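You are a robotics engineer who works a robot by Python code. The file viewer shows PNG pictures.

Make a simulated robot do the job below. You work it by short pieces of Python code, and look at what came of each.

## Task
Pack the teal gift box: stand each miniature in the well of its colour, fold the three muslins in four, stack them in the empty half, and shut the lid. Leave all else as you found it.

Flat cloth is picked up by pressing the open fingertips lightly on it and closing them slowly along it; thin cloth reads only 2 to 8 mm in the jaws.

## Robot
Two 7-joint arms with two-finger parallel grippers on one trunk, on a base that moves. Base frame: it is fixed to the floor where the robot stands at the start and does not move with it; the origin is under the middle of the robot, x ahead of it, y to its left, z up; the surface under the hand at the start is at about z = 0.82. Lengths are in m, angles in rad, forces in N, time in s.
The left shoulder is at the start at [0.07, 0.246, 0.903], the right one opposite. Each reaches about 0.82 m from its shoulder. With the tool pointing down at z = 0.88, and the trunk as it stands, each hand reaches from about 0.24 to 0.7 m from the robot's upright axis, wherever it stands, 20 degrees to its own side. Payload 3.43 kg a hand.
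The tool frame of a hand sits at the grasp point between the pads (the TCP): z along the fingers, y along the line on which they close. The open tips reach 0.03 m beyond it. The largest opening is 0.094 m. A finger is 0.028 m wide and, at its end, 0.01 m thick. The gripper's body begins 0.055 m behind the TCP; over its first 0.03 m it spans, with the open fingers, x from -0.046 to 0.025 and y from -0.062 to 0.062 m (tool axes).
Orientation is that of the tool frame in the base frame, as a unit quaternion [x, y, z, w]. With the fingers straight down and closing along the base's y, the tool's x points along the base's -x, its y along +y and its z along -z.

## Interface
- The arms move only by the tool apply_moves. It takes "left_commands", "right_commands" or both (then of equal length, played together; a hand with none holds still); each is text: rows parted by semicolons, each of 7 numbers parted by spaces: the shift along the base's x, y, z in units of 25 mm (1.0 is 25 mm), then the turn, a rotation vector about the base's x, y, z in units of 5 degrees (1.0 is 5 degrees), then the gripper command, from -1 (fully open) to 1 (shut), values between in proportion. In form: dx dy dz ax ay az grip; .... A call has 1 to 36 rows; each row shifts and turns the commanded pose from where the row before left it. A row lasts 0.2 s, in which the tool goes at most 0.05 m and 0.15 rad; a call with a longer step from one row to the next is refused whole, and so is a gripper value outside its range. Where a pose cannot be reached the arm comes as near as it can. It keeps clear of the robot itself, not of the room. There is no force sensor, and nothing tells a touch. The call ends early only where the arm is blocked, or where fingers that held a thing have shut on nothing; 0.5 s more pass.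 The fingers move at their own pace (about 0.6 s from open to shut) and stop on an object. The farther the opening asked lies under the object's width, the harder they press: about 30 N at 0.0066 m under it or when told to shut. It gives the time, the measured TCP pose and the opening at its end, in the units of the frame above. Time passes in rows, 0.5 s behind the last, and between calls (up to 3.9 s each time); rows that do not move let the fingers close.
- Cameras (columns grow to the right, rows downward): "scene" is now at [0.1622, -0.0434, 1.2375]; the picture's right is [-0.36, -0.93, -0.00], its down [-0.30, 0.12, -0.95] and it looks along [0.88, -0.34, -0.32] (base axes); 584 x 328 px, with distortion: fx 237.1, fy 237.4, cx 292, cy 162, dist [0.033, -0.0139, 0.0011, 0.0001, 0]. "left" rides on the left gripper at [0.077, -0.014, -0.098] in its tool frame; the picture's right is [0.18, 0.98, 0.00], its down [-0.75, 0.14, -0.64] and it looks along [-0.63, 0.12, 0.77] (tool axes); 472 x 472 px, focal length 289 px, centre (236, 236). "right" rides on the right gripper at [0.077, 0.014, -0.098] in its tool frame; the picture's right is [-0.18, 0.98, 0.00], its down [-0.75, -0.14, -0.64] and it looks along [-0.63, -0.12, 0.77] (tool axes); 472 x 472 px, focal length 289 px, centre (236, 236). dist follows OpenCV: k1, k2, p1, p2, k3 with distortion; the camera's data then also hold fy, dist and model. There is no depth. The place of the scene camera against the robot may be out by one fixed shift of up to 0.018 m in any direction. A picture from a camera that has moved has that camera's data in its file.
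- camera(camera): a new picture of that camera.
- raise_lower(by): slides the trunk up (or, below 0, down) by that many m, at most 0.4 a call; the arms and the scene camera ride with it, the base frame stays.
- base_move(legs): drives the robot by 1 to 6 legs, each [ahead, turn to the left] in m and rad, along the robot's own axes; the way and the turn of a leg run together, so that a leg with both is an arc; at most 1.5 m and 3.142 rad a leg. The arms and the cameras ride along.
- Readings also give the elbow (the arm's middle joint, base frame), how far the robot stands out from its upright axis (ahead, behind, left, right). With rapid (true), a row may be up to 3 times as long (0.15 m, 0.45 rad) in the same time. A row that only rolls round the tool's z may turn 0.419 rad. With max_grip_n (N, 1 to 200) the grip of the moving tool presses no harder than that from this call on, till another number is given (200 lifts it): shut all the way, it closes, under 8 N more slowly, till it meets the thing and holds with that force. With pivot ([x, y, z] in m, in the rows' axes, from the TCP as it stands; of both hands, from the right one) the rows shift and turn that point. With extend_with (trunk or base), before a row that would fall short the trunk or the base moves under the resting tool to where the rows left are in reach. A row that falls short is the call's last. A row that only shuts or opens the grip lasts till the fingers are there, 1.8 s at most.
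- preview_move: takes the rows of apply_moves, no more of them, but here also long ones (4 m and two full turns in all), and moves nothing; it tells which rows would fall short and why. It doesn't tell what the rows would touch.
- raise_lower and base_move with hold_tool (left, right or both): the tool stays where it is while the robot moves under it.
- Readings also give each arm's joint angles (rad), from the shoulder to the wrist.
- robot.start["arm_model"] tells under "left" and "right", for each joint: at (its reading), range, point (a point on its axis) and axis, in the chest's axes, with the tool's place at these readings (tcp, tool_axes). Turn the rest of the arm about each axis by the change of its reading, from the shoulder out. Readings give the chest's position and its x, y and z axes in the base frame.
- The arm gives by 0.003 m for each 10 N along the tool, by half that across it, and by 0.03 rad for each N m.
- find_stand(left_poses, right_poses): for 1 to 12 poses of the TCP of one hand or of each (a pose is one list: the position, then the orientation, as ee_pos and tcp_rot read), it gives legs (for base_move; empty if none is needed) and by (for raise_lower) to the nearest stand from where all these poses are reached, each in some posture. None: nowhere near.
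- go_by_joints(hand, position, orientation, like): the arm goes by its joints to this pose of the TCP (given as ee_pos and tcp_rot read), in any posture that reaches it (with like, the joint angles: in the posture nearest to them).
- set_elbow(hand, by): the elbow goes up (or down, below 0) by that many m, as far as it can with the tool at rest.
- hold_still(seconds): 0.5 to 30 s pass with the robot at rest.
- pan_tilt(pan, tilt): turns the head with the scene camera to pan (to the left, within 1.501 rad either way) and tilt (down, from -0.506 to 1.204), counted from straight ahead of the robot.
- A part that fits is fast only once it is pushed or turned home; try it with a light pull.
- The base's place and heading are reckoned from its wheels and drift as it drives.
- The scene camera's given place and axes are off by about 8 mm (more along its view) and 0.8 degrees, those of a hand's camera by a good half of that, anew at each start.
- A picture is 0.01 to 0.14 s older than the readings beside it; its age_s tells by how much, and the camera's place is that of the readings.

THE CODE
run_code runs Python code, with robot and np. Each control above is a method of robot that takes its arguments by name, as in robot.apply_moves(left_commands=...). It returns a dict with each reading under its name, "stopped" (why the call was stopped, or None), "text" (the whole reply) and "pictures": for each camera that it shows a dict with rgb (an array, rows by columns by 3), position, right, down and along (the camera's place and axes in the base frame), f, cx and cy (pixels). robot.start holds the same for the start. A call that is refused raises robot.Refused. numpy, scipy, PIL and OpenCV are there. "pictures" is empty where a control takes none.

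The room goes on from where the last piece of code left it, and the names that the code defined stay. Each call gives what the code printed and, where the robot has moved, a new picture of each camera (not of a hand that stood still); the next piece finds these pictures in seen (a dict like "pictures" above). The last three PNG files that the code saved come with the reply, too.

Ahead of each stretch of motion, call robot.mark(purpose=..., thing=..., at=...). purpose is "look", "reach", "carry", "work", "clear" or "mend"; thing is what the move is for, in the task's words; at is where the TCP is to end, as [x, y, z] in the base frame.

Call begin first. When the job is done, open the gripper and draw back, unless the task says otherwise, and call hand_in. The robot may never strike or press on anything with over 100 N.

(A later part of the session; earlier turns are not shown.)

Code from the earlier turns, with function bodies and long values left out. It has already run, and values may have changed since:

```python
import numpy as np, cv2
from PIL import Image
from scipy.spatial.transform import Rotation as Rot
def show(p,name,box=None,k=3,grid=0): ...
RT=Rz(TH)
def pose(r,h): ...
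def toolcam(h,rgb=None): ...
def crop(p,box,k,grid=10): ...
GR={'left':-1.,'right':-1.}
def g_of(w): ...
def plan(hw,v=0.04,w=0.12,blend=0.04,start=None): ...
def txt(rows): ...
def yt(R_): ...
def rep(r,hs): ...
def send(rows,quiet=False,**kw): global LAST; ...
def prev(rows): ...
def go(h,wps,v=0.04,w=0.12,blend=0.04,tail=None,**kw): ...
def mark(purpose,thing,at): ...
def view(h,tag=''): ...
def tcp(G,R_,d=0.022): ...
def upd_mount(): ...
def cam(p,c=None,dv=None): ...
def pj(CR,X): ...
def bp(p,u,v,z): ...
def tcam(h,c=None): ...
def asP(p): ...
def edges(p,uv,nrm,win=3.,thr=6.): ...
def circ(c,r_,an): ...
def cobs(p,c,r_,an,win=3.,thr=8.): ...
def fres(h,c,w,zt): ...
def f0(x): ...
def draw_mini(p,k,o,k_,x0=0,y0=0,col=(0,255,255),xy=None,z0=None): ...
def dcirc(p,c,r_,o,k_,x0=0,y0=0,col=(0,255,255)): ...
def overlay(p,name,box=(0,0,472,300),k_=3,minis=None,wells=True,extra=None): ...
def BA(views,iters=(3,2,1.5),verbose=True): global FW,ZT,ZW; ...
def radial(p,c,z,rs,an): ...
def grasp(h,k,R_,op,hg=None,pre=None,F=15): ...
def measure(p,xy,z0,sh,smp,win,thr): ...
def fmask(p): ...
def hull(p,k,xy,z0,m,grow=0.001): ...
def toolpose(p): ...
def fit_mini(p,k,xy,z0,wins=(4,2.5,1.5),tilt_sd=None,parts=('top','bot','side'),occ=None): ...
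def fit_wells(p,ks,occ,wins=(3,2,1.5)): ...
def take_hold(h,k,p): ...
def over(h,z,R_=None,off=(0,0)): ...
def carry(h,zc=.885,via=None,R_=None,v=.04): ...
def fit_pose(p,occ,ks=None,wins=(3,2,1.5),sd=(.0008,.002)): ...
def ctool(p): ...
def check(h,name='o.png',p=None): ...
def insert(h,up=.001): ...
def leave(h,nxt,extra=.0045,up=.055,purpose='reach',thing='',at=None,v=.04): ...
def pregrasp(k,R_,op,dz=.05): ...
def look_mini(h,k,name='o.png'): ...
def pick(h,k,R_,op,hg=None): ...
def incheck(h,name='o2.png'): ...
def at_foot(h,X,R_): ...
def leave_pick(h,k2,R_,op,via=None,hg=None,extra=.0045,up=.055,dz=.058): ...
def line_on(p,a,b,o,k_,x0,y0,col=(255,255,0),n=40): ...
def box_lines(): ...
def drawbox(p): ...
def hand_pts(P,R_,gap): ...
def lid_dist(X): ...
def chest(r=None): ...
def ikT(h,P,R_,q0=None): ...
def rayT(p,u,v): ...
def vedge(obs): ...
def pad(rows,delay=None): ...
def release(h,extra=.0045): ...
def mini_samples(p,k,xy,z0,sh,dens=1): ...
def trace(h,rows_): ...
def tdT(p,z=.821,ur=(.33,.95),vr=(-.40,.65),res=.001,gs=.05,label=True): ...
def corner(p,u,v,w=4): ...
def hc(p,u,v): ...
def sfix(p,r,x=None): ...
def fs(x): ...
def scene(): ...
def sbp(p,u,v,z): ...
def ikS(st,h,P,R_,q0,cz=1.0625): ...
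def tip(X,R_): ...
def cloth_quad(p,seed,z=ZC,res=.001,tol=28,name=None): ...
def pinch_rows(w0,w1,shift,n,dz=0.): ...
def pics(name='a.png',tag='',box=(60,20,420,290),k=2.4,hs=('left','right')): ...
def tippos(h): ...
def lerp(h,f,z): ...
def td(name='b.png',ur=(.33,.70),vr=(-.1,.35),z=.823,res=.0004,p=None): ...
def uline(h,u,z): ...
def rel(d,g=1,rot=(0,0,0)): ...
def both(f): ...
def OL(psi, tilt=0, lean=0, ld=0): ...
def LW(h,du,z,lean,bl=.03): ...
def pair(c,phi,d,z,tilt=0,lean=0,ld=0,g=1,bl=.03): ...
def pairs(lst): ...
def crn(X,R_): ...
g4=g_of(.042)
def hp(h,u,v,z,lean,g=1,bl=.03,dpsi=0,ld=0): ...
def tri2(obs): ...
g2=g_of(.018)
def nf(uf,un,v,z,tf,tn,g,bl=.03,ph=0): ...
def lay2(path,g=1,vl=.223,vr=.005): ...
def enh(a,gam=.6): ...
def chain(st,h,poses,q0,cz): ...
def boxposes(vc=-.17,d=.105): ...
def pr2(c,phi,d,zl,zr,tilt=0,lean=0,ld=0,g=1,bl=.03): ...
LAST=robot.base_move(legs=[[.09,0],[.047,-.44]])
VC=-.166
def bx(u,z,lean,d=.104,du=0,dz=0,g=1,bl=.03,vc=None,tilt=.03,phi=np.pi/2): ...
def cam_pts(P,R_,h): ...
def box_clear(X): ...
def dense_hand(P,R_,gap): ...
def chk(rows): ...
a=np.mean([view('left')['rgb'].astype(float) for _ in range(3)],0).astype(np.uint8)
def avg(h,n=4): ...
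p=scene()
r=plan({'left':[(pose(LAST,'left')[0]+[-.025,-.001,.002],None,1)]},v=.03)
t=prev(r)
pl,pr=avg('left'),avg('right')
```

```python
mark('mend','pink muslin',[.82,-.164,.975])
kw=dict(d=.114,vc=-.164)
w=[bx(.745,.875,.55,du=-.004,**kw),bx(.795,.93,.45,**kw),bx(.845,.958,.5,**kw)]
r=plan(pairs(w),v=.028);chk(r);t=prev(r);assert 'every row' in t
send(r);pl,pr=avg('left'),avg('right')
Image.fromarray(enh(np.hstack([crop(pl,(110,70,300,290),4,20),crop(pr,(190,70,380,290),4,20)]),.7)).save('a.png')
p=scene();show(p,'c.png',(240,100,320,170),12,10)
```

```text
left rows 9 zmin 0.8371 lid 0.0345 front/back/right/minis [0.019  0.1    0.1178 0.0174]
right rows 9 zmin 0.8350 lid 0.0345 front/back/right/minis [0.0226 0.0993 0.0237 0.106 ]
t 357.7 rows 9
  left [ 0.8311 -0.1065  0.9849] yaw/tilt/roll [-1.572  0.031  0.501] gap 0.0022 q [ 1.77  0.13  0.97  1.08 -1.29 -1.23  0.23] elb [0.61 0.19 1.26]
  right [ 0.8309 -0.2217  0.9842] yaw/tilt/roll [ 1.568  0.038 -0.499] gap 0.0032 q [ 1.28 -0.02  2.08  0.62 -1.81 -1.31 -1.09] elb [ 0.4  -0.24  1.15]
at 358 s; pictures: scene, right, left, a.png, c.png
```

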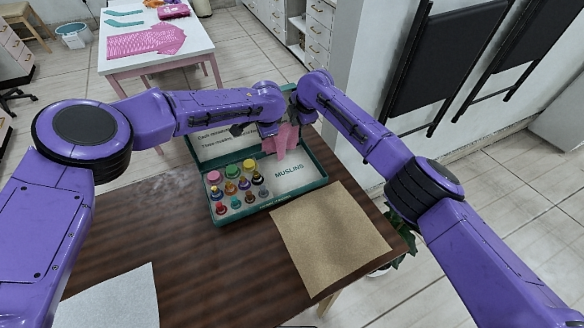

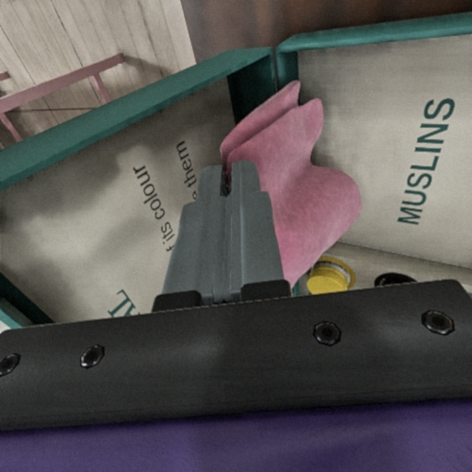

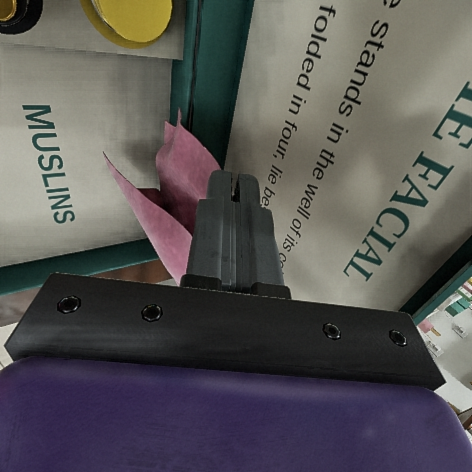

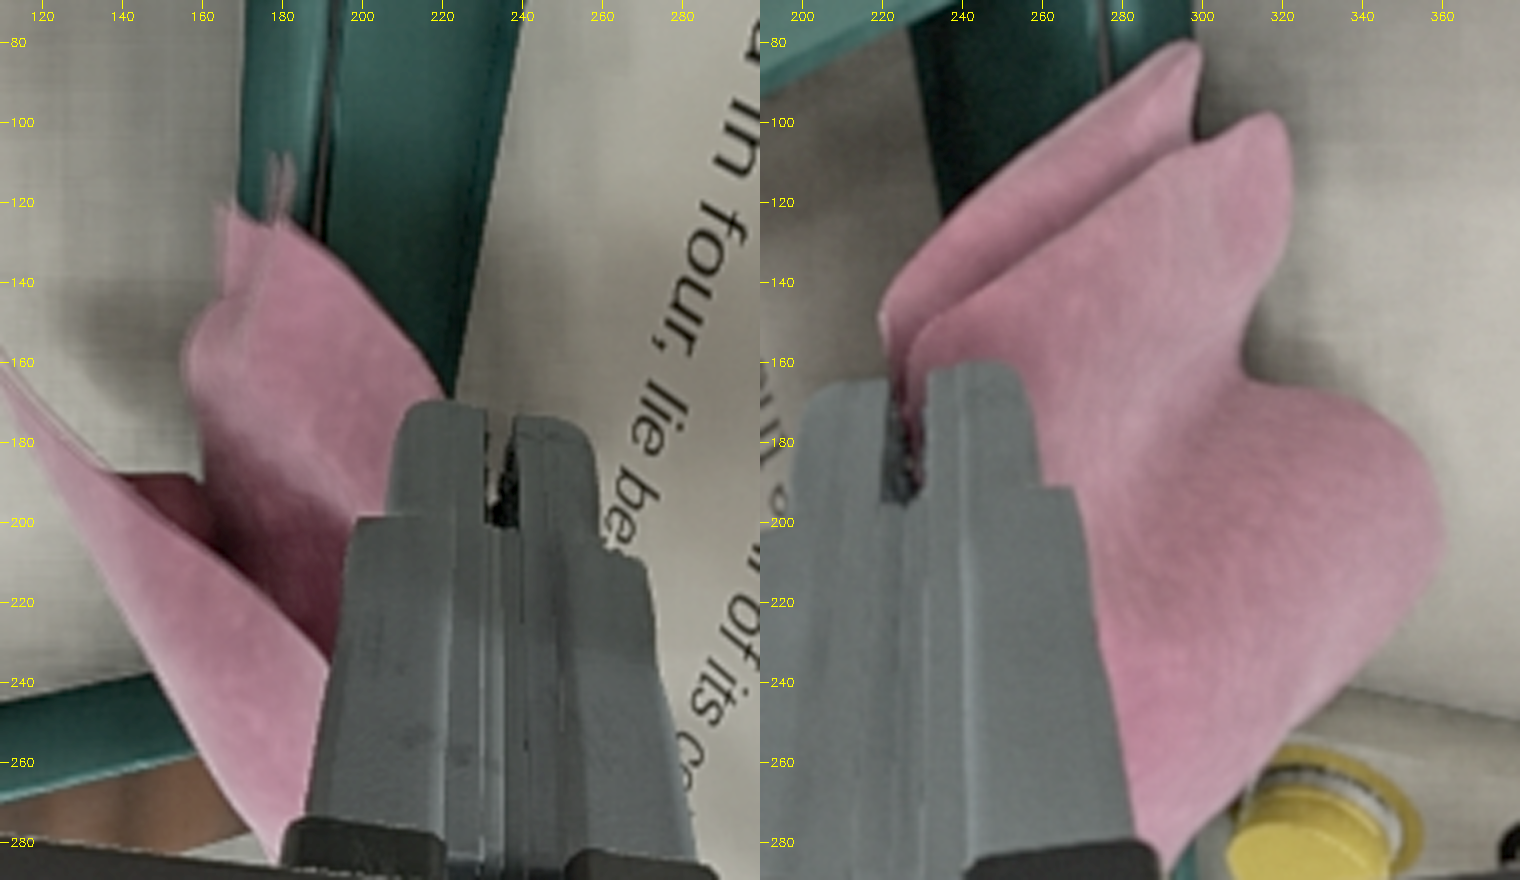

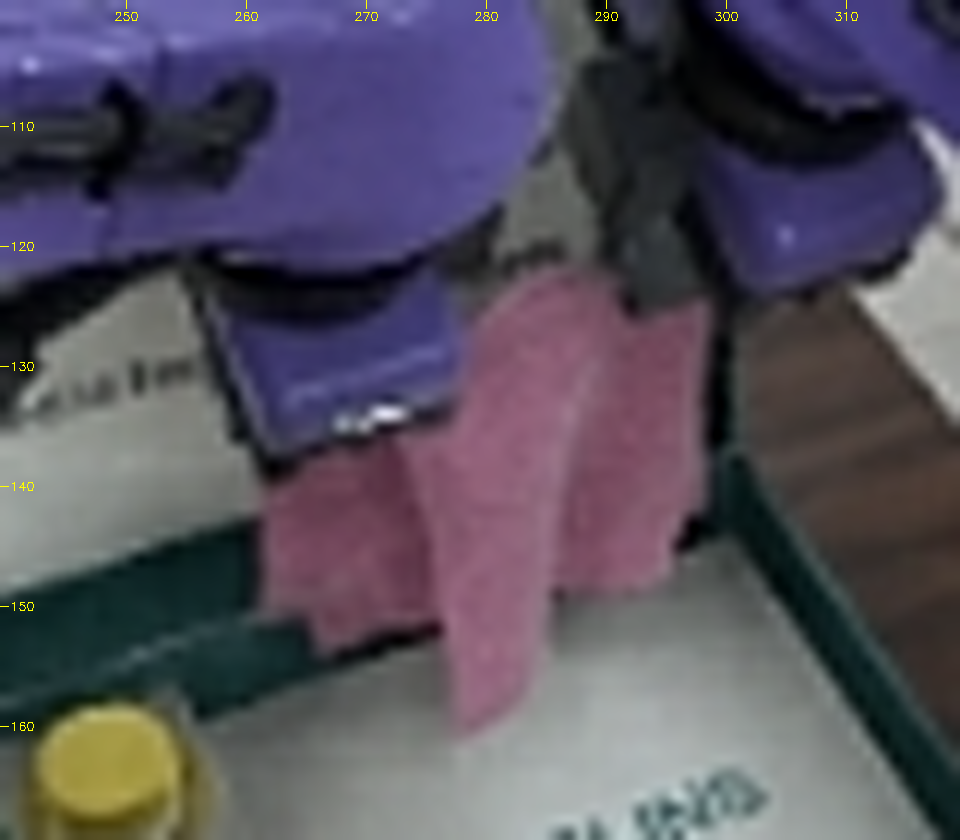

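```python
pl,pr=view('left'),view('right');p=scene()
Image.fromarray(enh(np.hstack([crop(pl,(90,90,270,290),4.5,10),crop(pr,(190,70,380,270),4.5,10)]),.7)).save('a.png')
show(p,'c.png',(250,115,310,168),16,5)
print(tippos('left'),tippos('right'),LAST['left_finger_gap'])
print('outer near corner',tri2([(pl,(103,152)),(p,(277.5,161))]))
print('inner near?',tri2([(pl,(165,121)),(p,(266,153.5))]),'inner far?',tri2([(pl,(180,108)),(p,(261,150))]))
print('crease near',tri2([(pr,(320,98)),(p,(294.5,147))]),'crease far',tri2([(pr,(297,80)),(p,(297.5,141.5))]))
print('cone',tri2([(pr,(361,203)),(p,(282,158))]))
```

```text
[ 0.8455 -0.1073  0.9586] [ 0.8452 -0.2208  0.9579] 0.0022
outer near corner (array([ 0.7994, -0.1366,  0.8478]), [0.0006, 0.0006])
inner near? (array([ 0.8444, -0.1115,  0.8537]), [0.0005, 0.0005]) inner far? (array([ 0.8479, -0.0953,  0.8749]), [0.0009, 0.0009])
crease near (array([ 0.8374, -0.2208,  0.8426]), [0.0005, 0.0005]) crease far (array([ 0.8481, -0.2375,  0.8552]), [0.0005, 0.0005])
cone (array([ 0.798 , -0.1513,  0.8598]), [0.0025, 0.0025])
at 358 s; pictures: a.png, c.png
```

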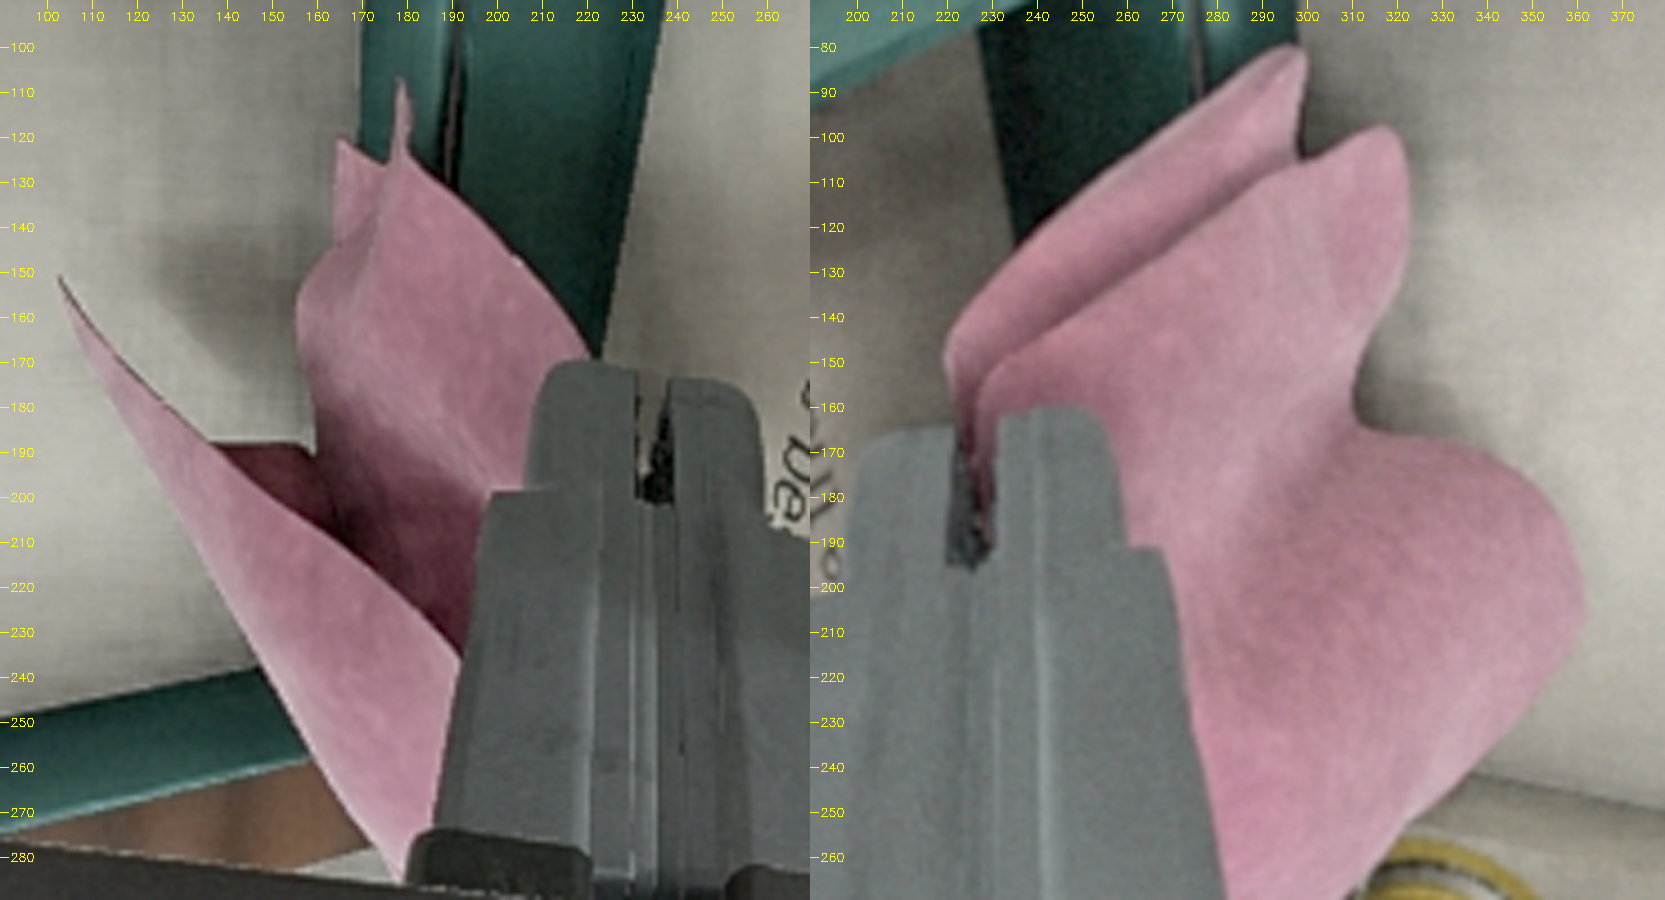

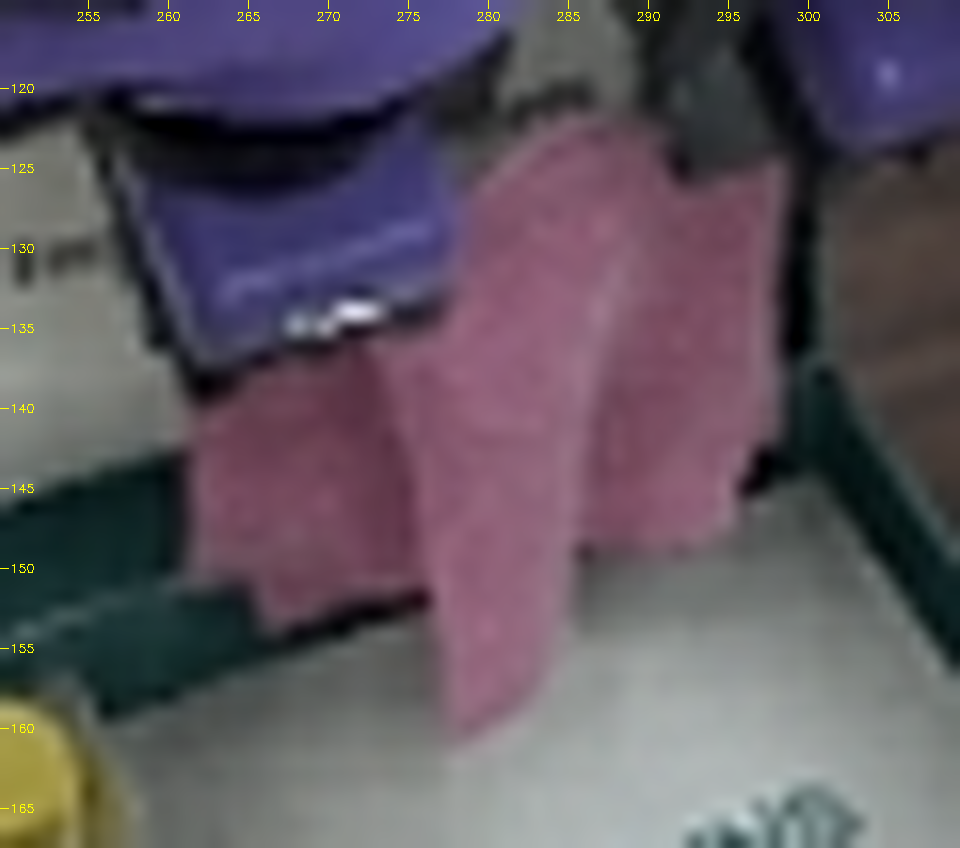

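```python
mark('carry','pink muslin',[.815,-.164,.938])
w=[bx(.864,.953,.62,d=.114,vc=-.150,bl=.012),bx(.862,.928,.62,d=.114,vc=-.150,bl=.012),bx(.832,.914,.62,d=.114,vc=-.166)]
r=plan(pairs(w),v=.016);chk(r);t=prev(r);assert 'every row' in t
send(r);pl,pr=view('left'),view('right');p=scene()
Image.fromarray(enh(np.hstack([crop(pl,(90,90,300,290),4,10),crop(pr,(170,70,380,270),4,10)]),.7)).save('a.png')
show(p,'c.png',(250,120,315,175),15,5)
```

```text
left rows 7 zmin 0.9070 lid 0.0142 front/back/right/minis [0.112  0.0673 0.142  0.0347]
right rows 7 zmin 0.9070 lid 0.0142 front/back/right/minis [0.112  0.0673 0.058  0.1233]
t 360.2 rows 7
  left [ 0.8146 -0.1079  0.9384] yaw/tilt/roll [-1.572  0.038  0.616] gap 0.0022 q [ 1.74  0.09  0.87  1.17 -1.51 -1.14  0.46] elb [0.61 0.18 1.25]
  right [ 0.8152 -0.2239  0.9378] yaw/tilt/roll [ 1.579  0.036 -0.621] gap 0.0032 q [ 1.12  0.14  2.04  0.89 -1.96 -1.13 -1.04] elb [ 0.37 -0.27  1.11]
at 360 s; pictures: scene, right, left, a.png, c.png
```

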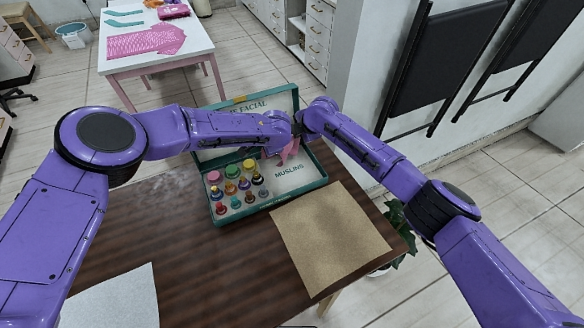

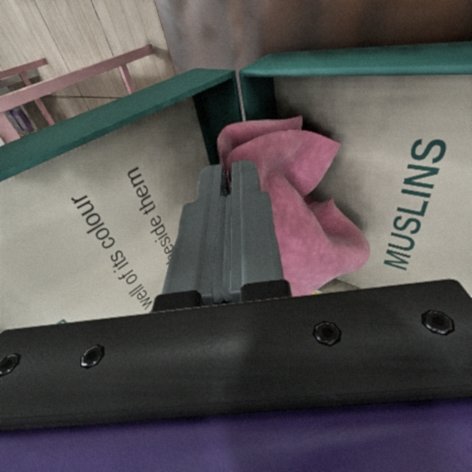

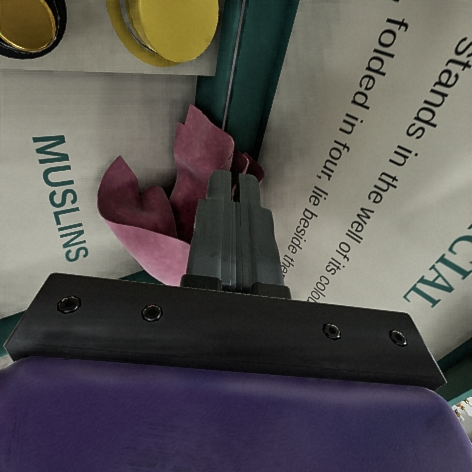

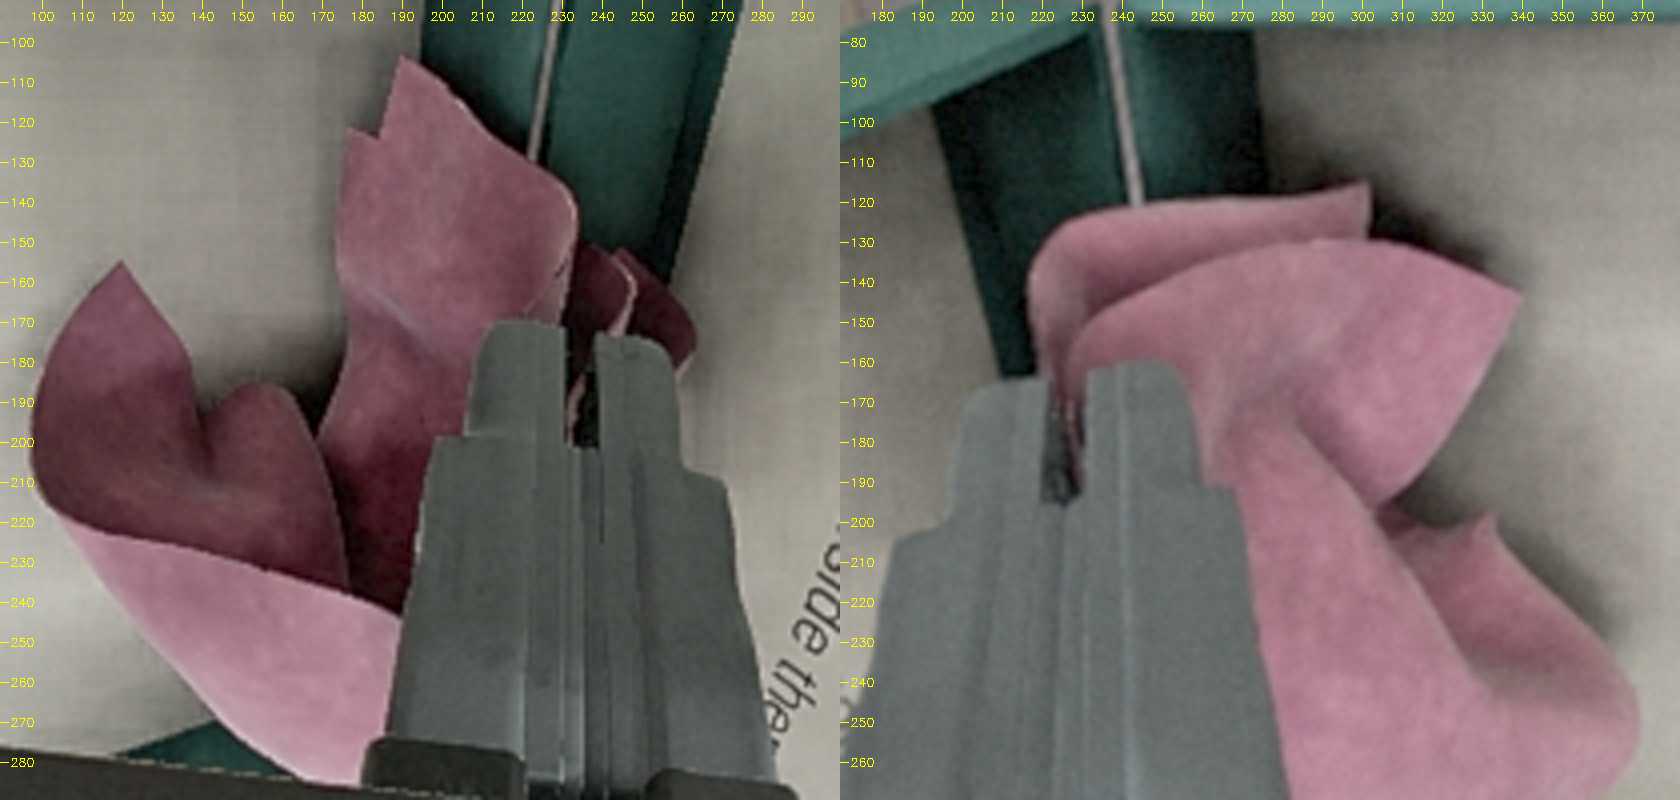

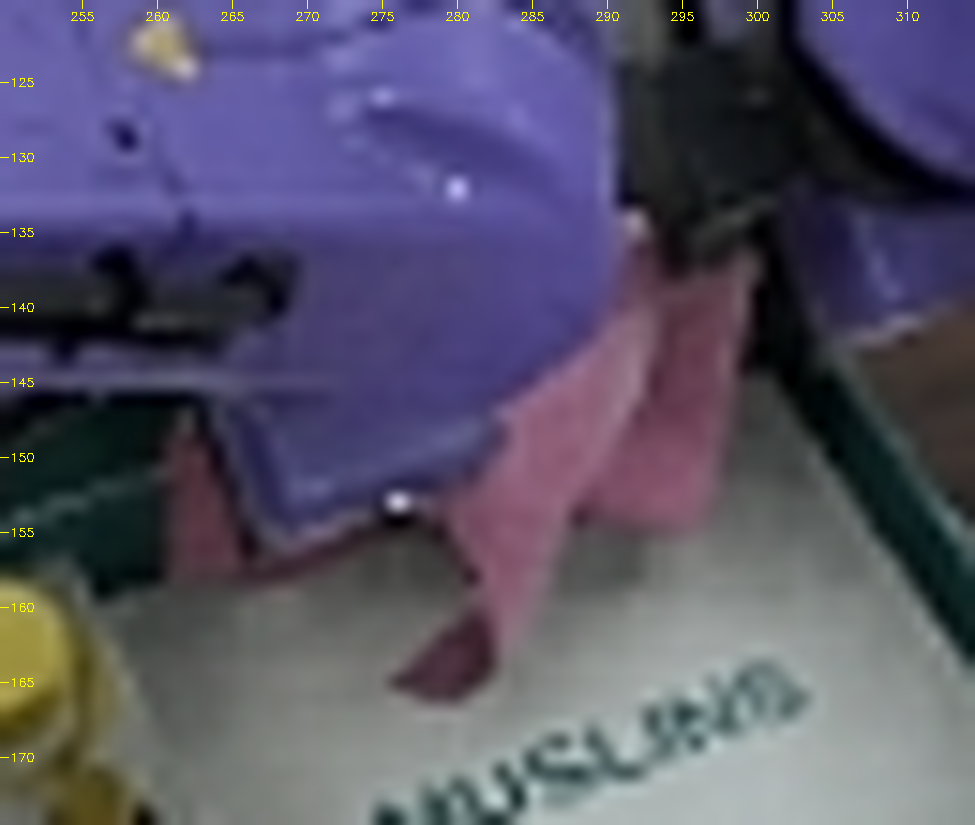

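```python
print('bottom corner',bp(pl,120,155,.822),'inner',bp(pl,190,104,.826),bp(pl,177,122,.823),'crease near',bp(pr,340,142,.824),'crease far',bp(pr,302,115,.826))
w=[bx(.785,.893,.62,d=.114,vc=-.170),bx(.748,.86,.62,d=.114,vc=-.167),bx(.729,.833,.62,d=.114,vc=-.164,du=-.004,bl=0)]
r=plan(pairs(w),v=.018);chk(r);t=prev(r);assert 'every row' in t
mark('carry','pink muslin',[.711,-.164,.857])
send(r);pl,pr=avg('left'),avg('right')
Image.fromarray(enh(np.hstack([crop(pl,(100,110,350,300),3.6,20),crop(pr,(60,110,340,300),3.6,20)]),.55)).save('a.png')
Image.fromarray(enh(np.hstack([tdT(p_,.823,(.66,.88),(-.27,-.06),.0003) for p_ in(pl,pr)]),.7)).save('b.png')
```

```text
bottom corner [ 0.8042 -0.1305  0.822 ] inner [ 0.8539 -0.096   0.826 ] [ 0.8461 -0.1096  0.823 ] crease near [ 0.8134 -0.2057  0.824 ] crease far [ 0.8385 -0.2224  0.826 ]
left rows 10 zmin 0.8260 lid 0.0450 front/back/right/minis [0.0096 0.0702 0.1133 0.0191]
right rows 10 zmin 0.8260 lid 0.0442 front/back/right/minis [0.0129 0.0694 0.0198 0.1076]
t 362.9 rows 10
  left [ 0.7073 -0.1054  0.8571] yaw/tilt/roll [-1.565  0.045  0.623] gap 0.0022 q [ 1.69 -0.02  0.76  1.41 -1.69 -1.18  0.91] elb [0.6  0.15 1.24]
  right [ 0.7108 -0.2225  0.8581] yaw/tilt/roll [ 1.569  0.037 -0.62 ] gap 0.0032 q [ 0.86  0.46  1.97  1.4  -2.15 -1.08 -0.8 ] elb [ 0.28 -0.33  1.05]
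at 363 s; pictures: scene, right, left, a.png, b.png
```

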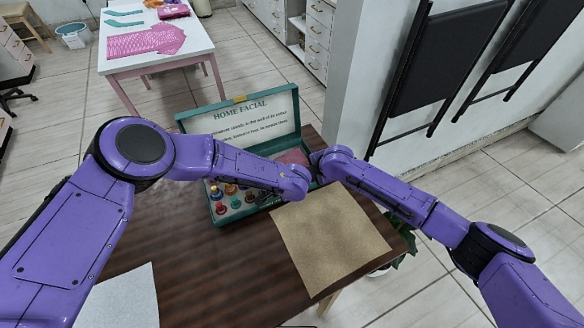

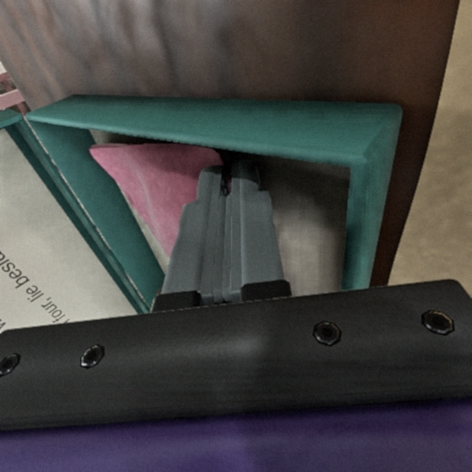

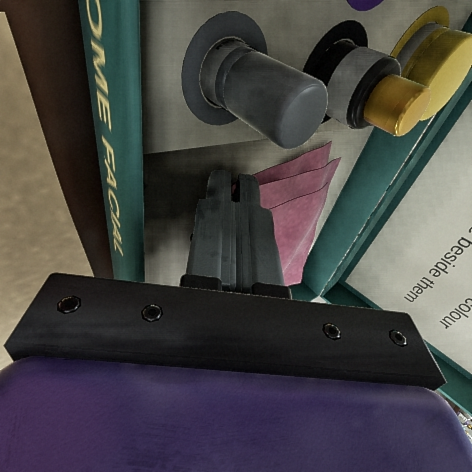

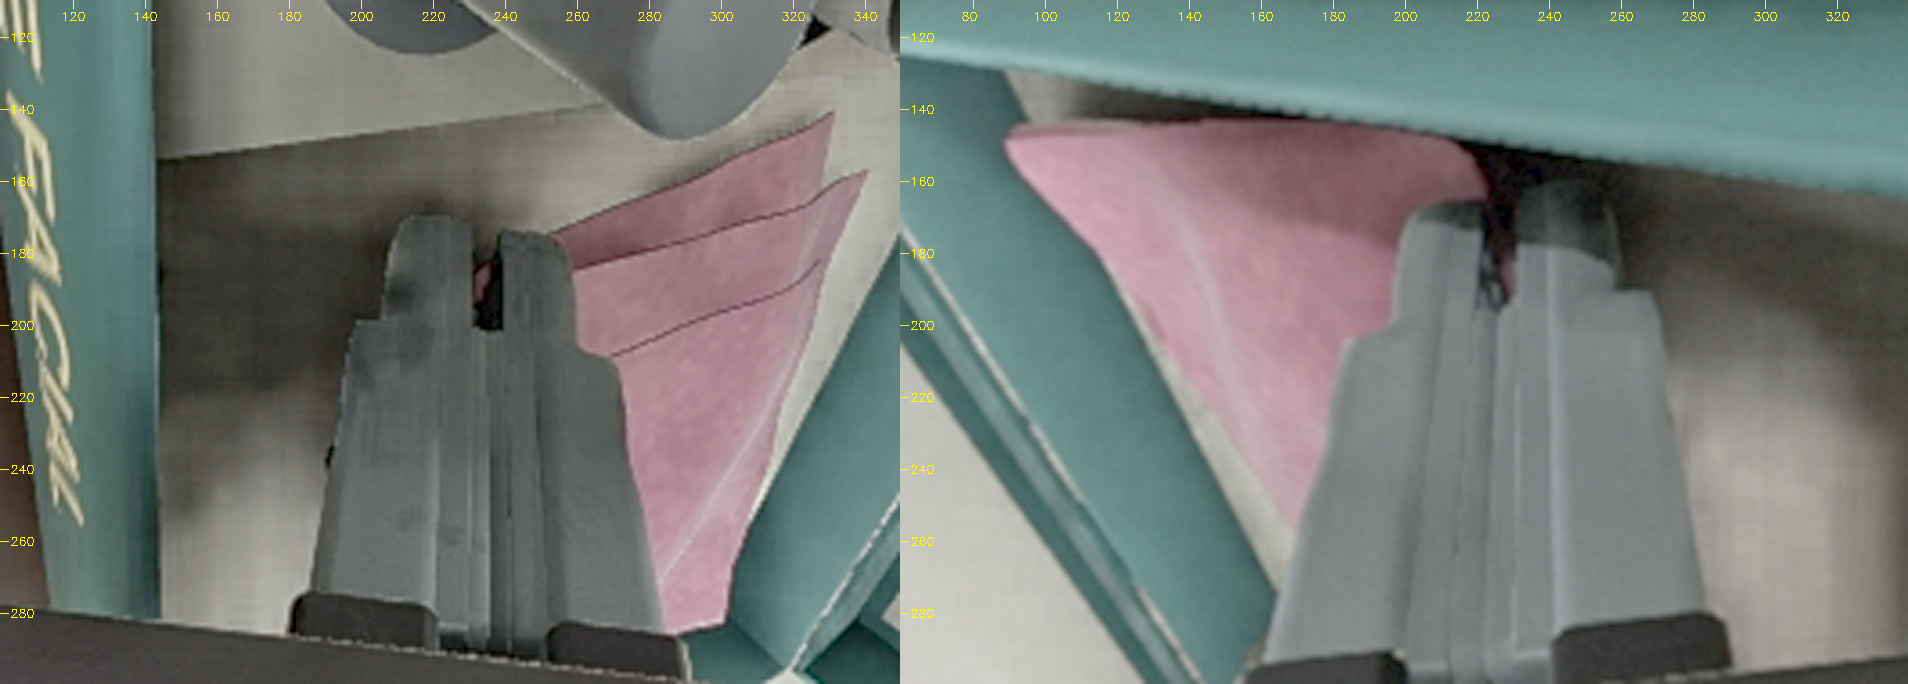

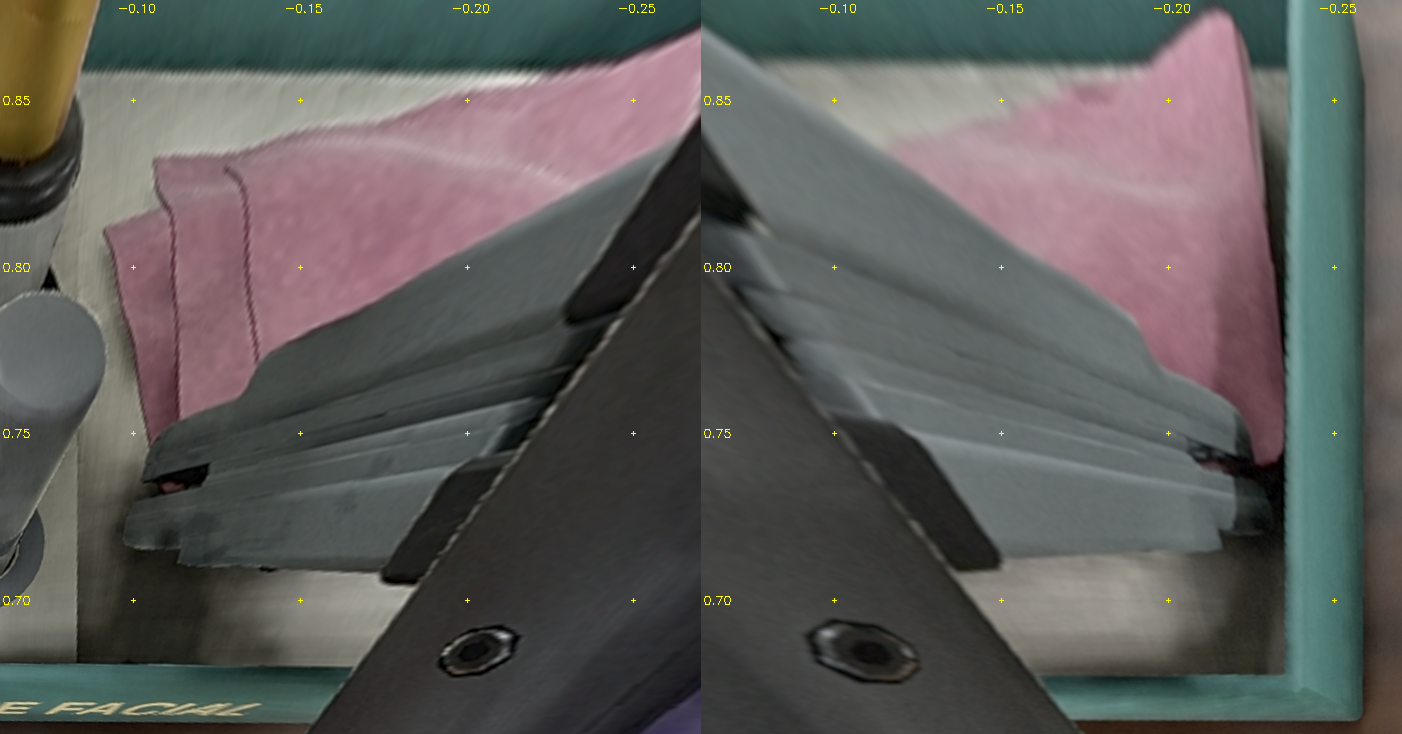

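```python
mark('clear','pink muslin',[.62,-.17,.96])
g14=g_of(.014)
r1={h:[rel([.002,0,.005],g14)] for h in('left','right')}
st={h:(pose(LAST,h)[0]+[.002,0,.005],pose(LAST,h)[1]) for h in r1}
GR0=dict(GR);GR['left']=GR['right']=g14
r2=plan(pairs([bx(.709,.866,.62,d=.116,vc=-.164,du=-.002,g=g14,bl=.012),bx(.67,.91,.5,d=.135,vc=-.168,g=g4),bx(.60,.925,.25,d=.21,vc=-.172,g=g4,tilt=0)]),v=.028,start=st);GR.update(GR0)
rows={h:r1[h]+r2[h] for h in r1};chk(rows);t=prev(rows);assert 'every row' in t
send(rows);pl,pr=avg('left'),avg('right');p=scene()
show(p,'c.png',(230,120,400,310),5,10)
Image.fromarray(enh(np.hstack([tdT(p_,.826,(.64,.90),(-.29,-.04),.0004) for p_ in(pl,p,pr)]),.7)).save('b.png')
```

```text
left rows 10 zmin 0.8274 lid 0.1283 front/back/right/minis [0.0081 0.1247 0.1151 0.018 ]
right rows 10 zmin 0.8285 lid 0.1248 front/back/right/minis [0.0107 0.1212 0.0201 0.109 ]
t 365.3 rows 10
  left [ 0.5927 -0.0676  0.9544] yaw/tilt/roll [-1.579  0.     0.254] gap 0.0422 q [ 1.94  0.2   0.98  1.85 -1.22 -1.29  0.81] elb [0.61 0.21 1.31]
  right [ 0.5929 -0.2766  0.9539] yaw/tilt/roll [ 1.57  -0.    -0.253] gap 0.0422 q [ 1.    0.79  2.02  1.8  -1.52 -1.74 -0.57] elb [ 0.23 -0.4   1.11]
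at 365 s; pictures: scene, right, left, c.png, b.png
```

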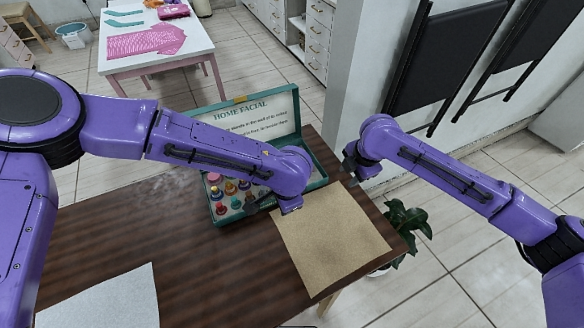

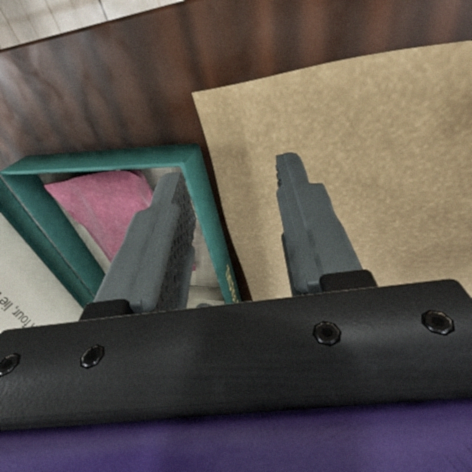

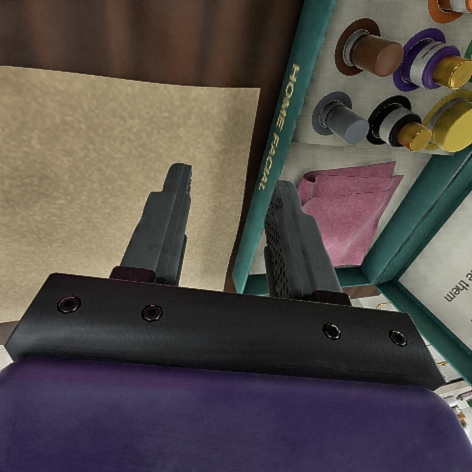

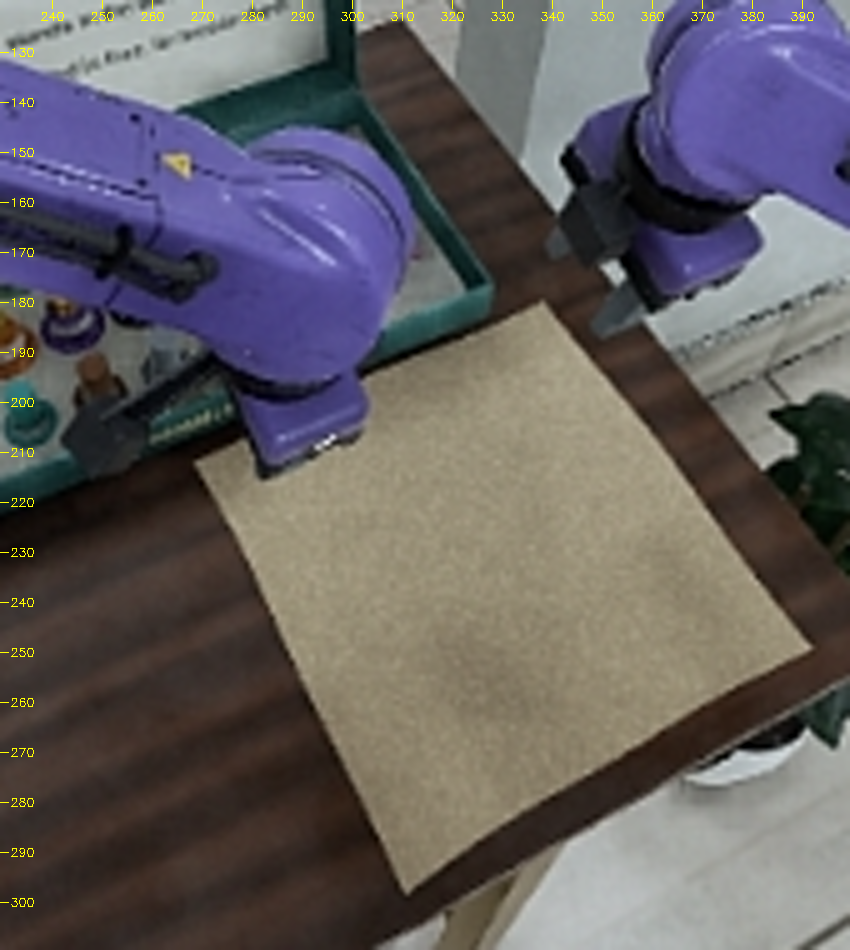

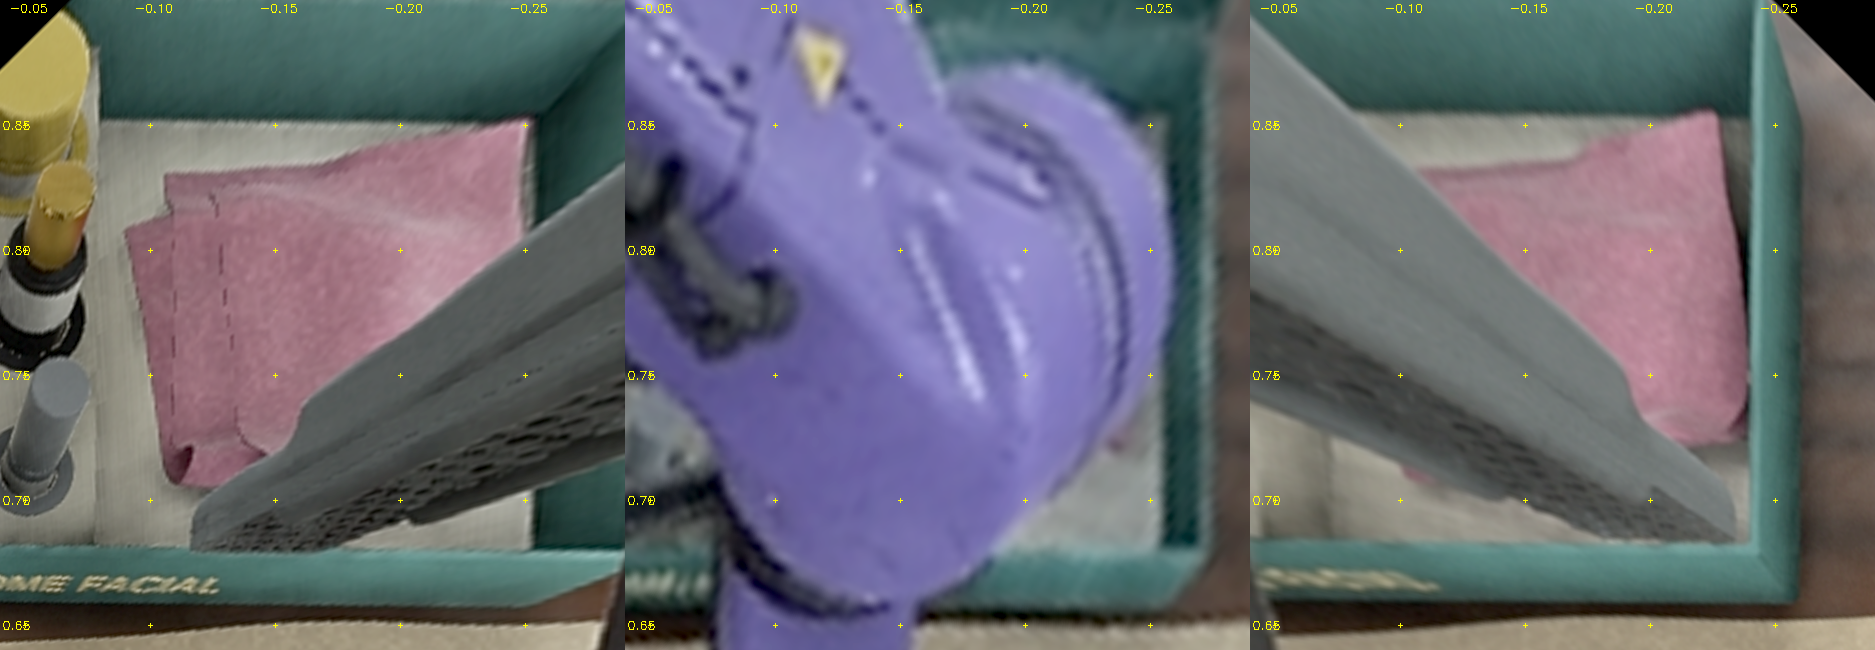

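```python
Q,A=cloth_quad(p,(.50,-.19));print(Q,A)
print([np.round(sbp(p,*uv,.8225)[:2],4) for uv in[(310.7,298),(391.8,248.7),(338,179.3),(268,211.5)]])
print('FL',bp(pl,260,88,.8225),'FR',bp(pr,192,92,.8225))
Image.fromarray(enh(np.hstack([tdT(p_,.8225,(.36,.68),(-.34,0),.0006) for p_ in(pl,p,pr)]),.8)).save('b.png')
```

```text
[[ 0.384 -0.048]
 [ 0.393 -0.306]
 [ 0.654 -0.298]
 [ 0.643 -0.04 ]] 0.064776
[array([ 0.383 , -0.0471]), array([ 0.3933, -0.3059]), array([ 0.6554, -0.298 ]), array([ 0.6451, -0.0376])]
FL [ 0.6444 -0.0391  0.8225] FR [ 0.6546 -0.2966  0.8225]
at 365 s; pictures: b.png
```

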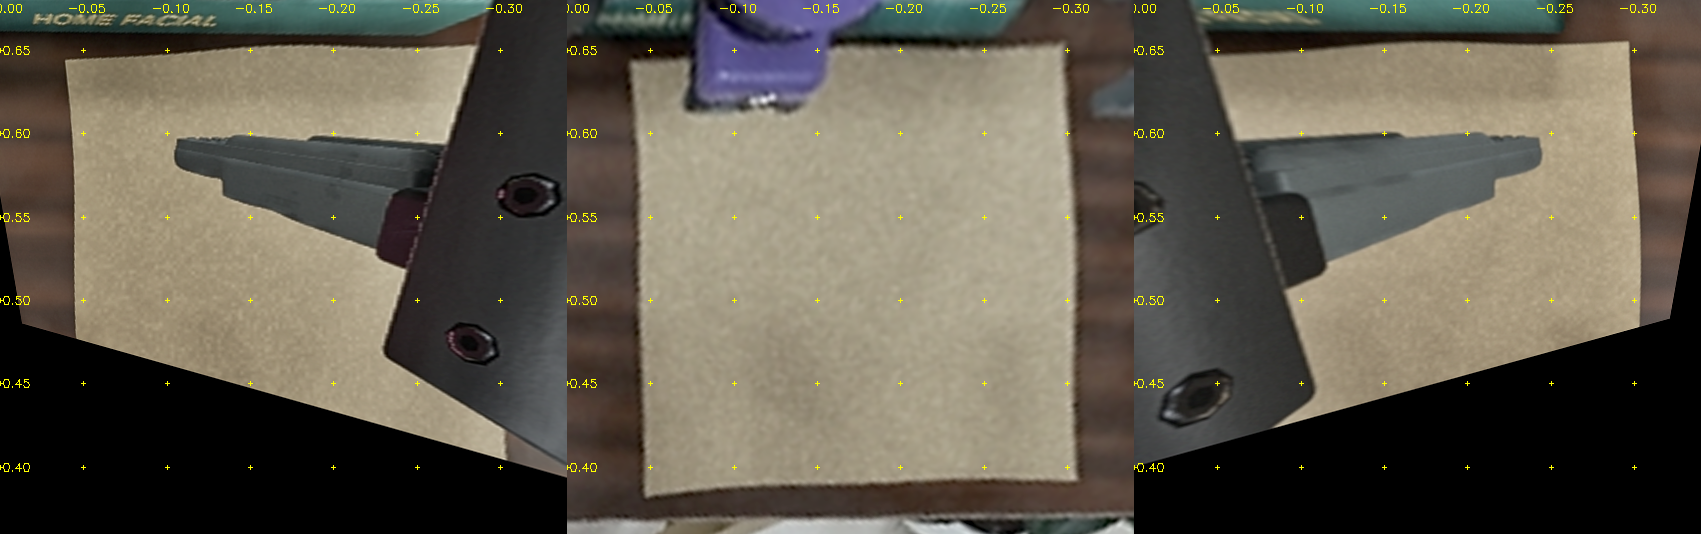

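```python
def coarse(W):
    out={}
    for h,wps in W.items():
        P,R_=pose(LAST,h);o=[]
        for x in wps:
            o.append(np.r_[RT@(x[0]-P)/.025,RT@Rot.from_matrix(x[1]@R_.T).as_rotvec()/np.radians(5),x[2]]);P,R_=x[0],x[1]
        out[h]=o
    return out
H=np.pi/2;VT=-.174
seq=[pair((.528,VT),H+.04,.228,.86),pair((.528,VT),H+.04,.228,.825),pair((.56,VT),H,.226,.92,0,.15),pair((.63,VT),H,.225,.975,0,.3),pair((.575,VT),H,.225,.928,0,.42),pair((.525,VT),H,.225,.878,0,.58),pair((.495,VT),H,.225,.8315,0,.7),pair((.465,VT),H,.225,.857,0,.7),
 pair((.49,VT),1.3,.195,.895,0,.42),pair((.53,VT),.6,.14,.895,.05,.12),pair((.555,VT),0,.11,.865),pair((.555,VT),0,.11,.825),pair((.555,VT),0,.11,.97),pair((.58,VT),.8,.11,1.0,0,.2),pair((.69,VC),H,.11,1.0,0,.38),pair((.85,VC),H,.11,.97,0,.62)]
print(prev(coarse(pairs(seq)))[:900])
```

```text
every row is in reach
at 365 s; pictures: scene
```

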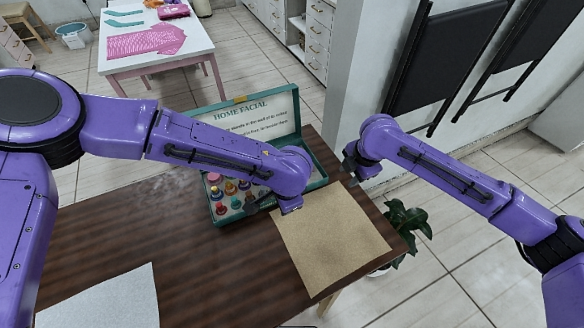

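```python
g40=g_of(.04)
def close_rows(r,w0,n=6):
    for w_ in np.linspace(w0,.012,n+1)[1:]:
        for h in r: r[h].append(rel([0,0,0],g_of(w_)))
    for h in r: r[h].append(rel([0,0,0],1))
    return r
mark('reach','tan muslin',[.528,VT,.85])
r=plan(pairs([pair((.535,VT),H+.04,.228,.862,g=g40,bl=.02),pair((.528,VT),H+.04,.228,.838,g=g40,bl=.006),pair((.528,VT),H+.04,.228,.8197,g=g40)]),v=.024)
close_rows(r,.04);t=prev(r);assert 'every row' in t
send(r);ps=pics('a.png',box=(0,60,472,300),k=1.8);print(tippos('left'),tippos('right'))
```

```text
t 374.2 rows 15
  left [ 0.5224 -0.0599  0.8519] yaw/tilt/roll [-1.528 -0.006 -0.001] gap 0.0029 q [ 1.7   0.15  0.93  1.78 -1.27 -1.1   0.79] elb [0.61 0.19 1.24]
  right [ 0.5321 -0.2875  0.8511] yaw/tilt/roll [ 1.612 -0.003  0.005] gap 0.0022 q [ 0.9   0.8   1.91  1.7  -1.49 -1.77 -0.65] elb [ 0.22 -0.4   1.09]
[ 0.5224 -0.0597  0.8219] [ 0.5319 -0.2876  0.8211]
at 374 s; pictures: scene, right, left, a.png
```

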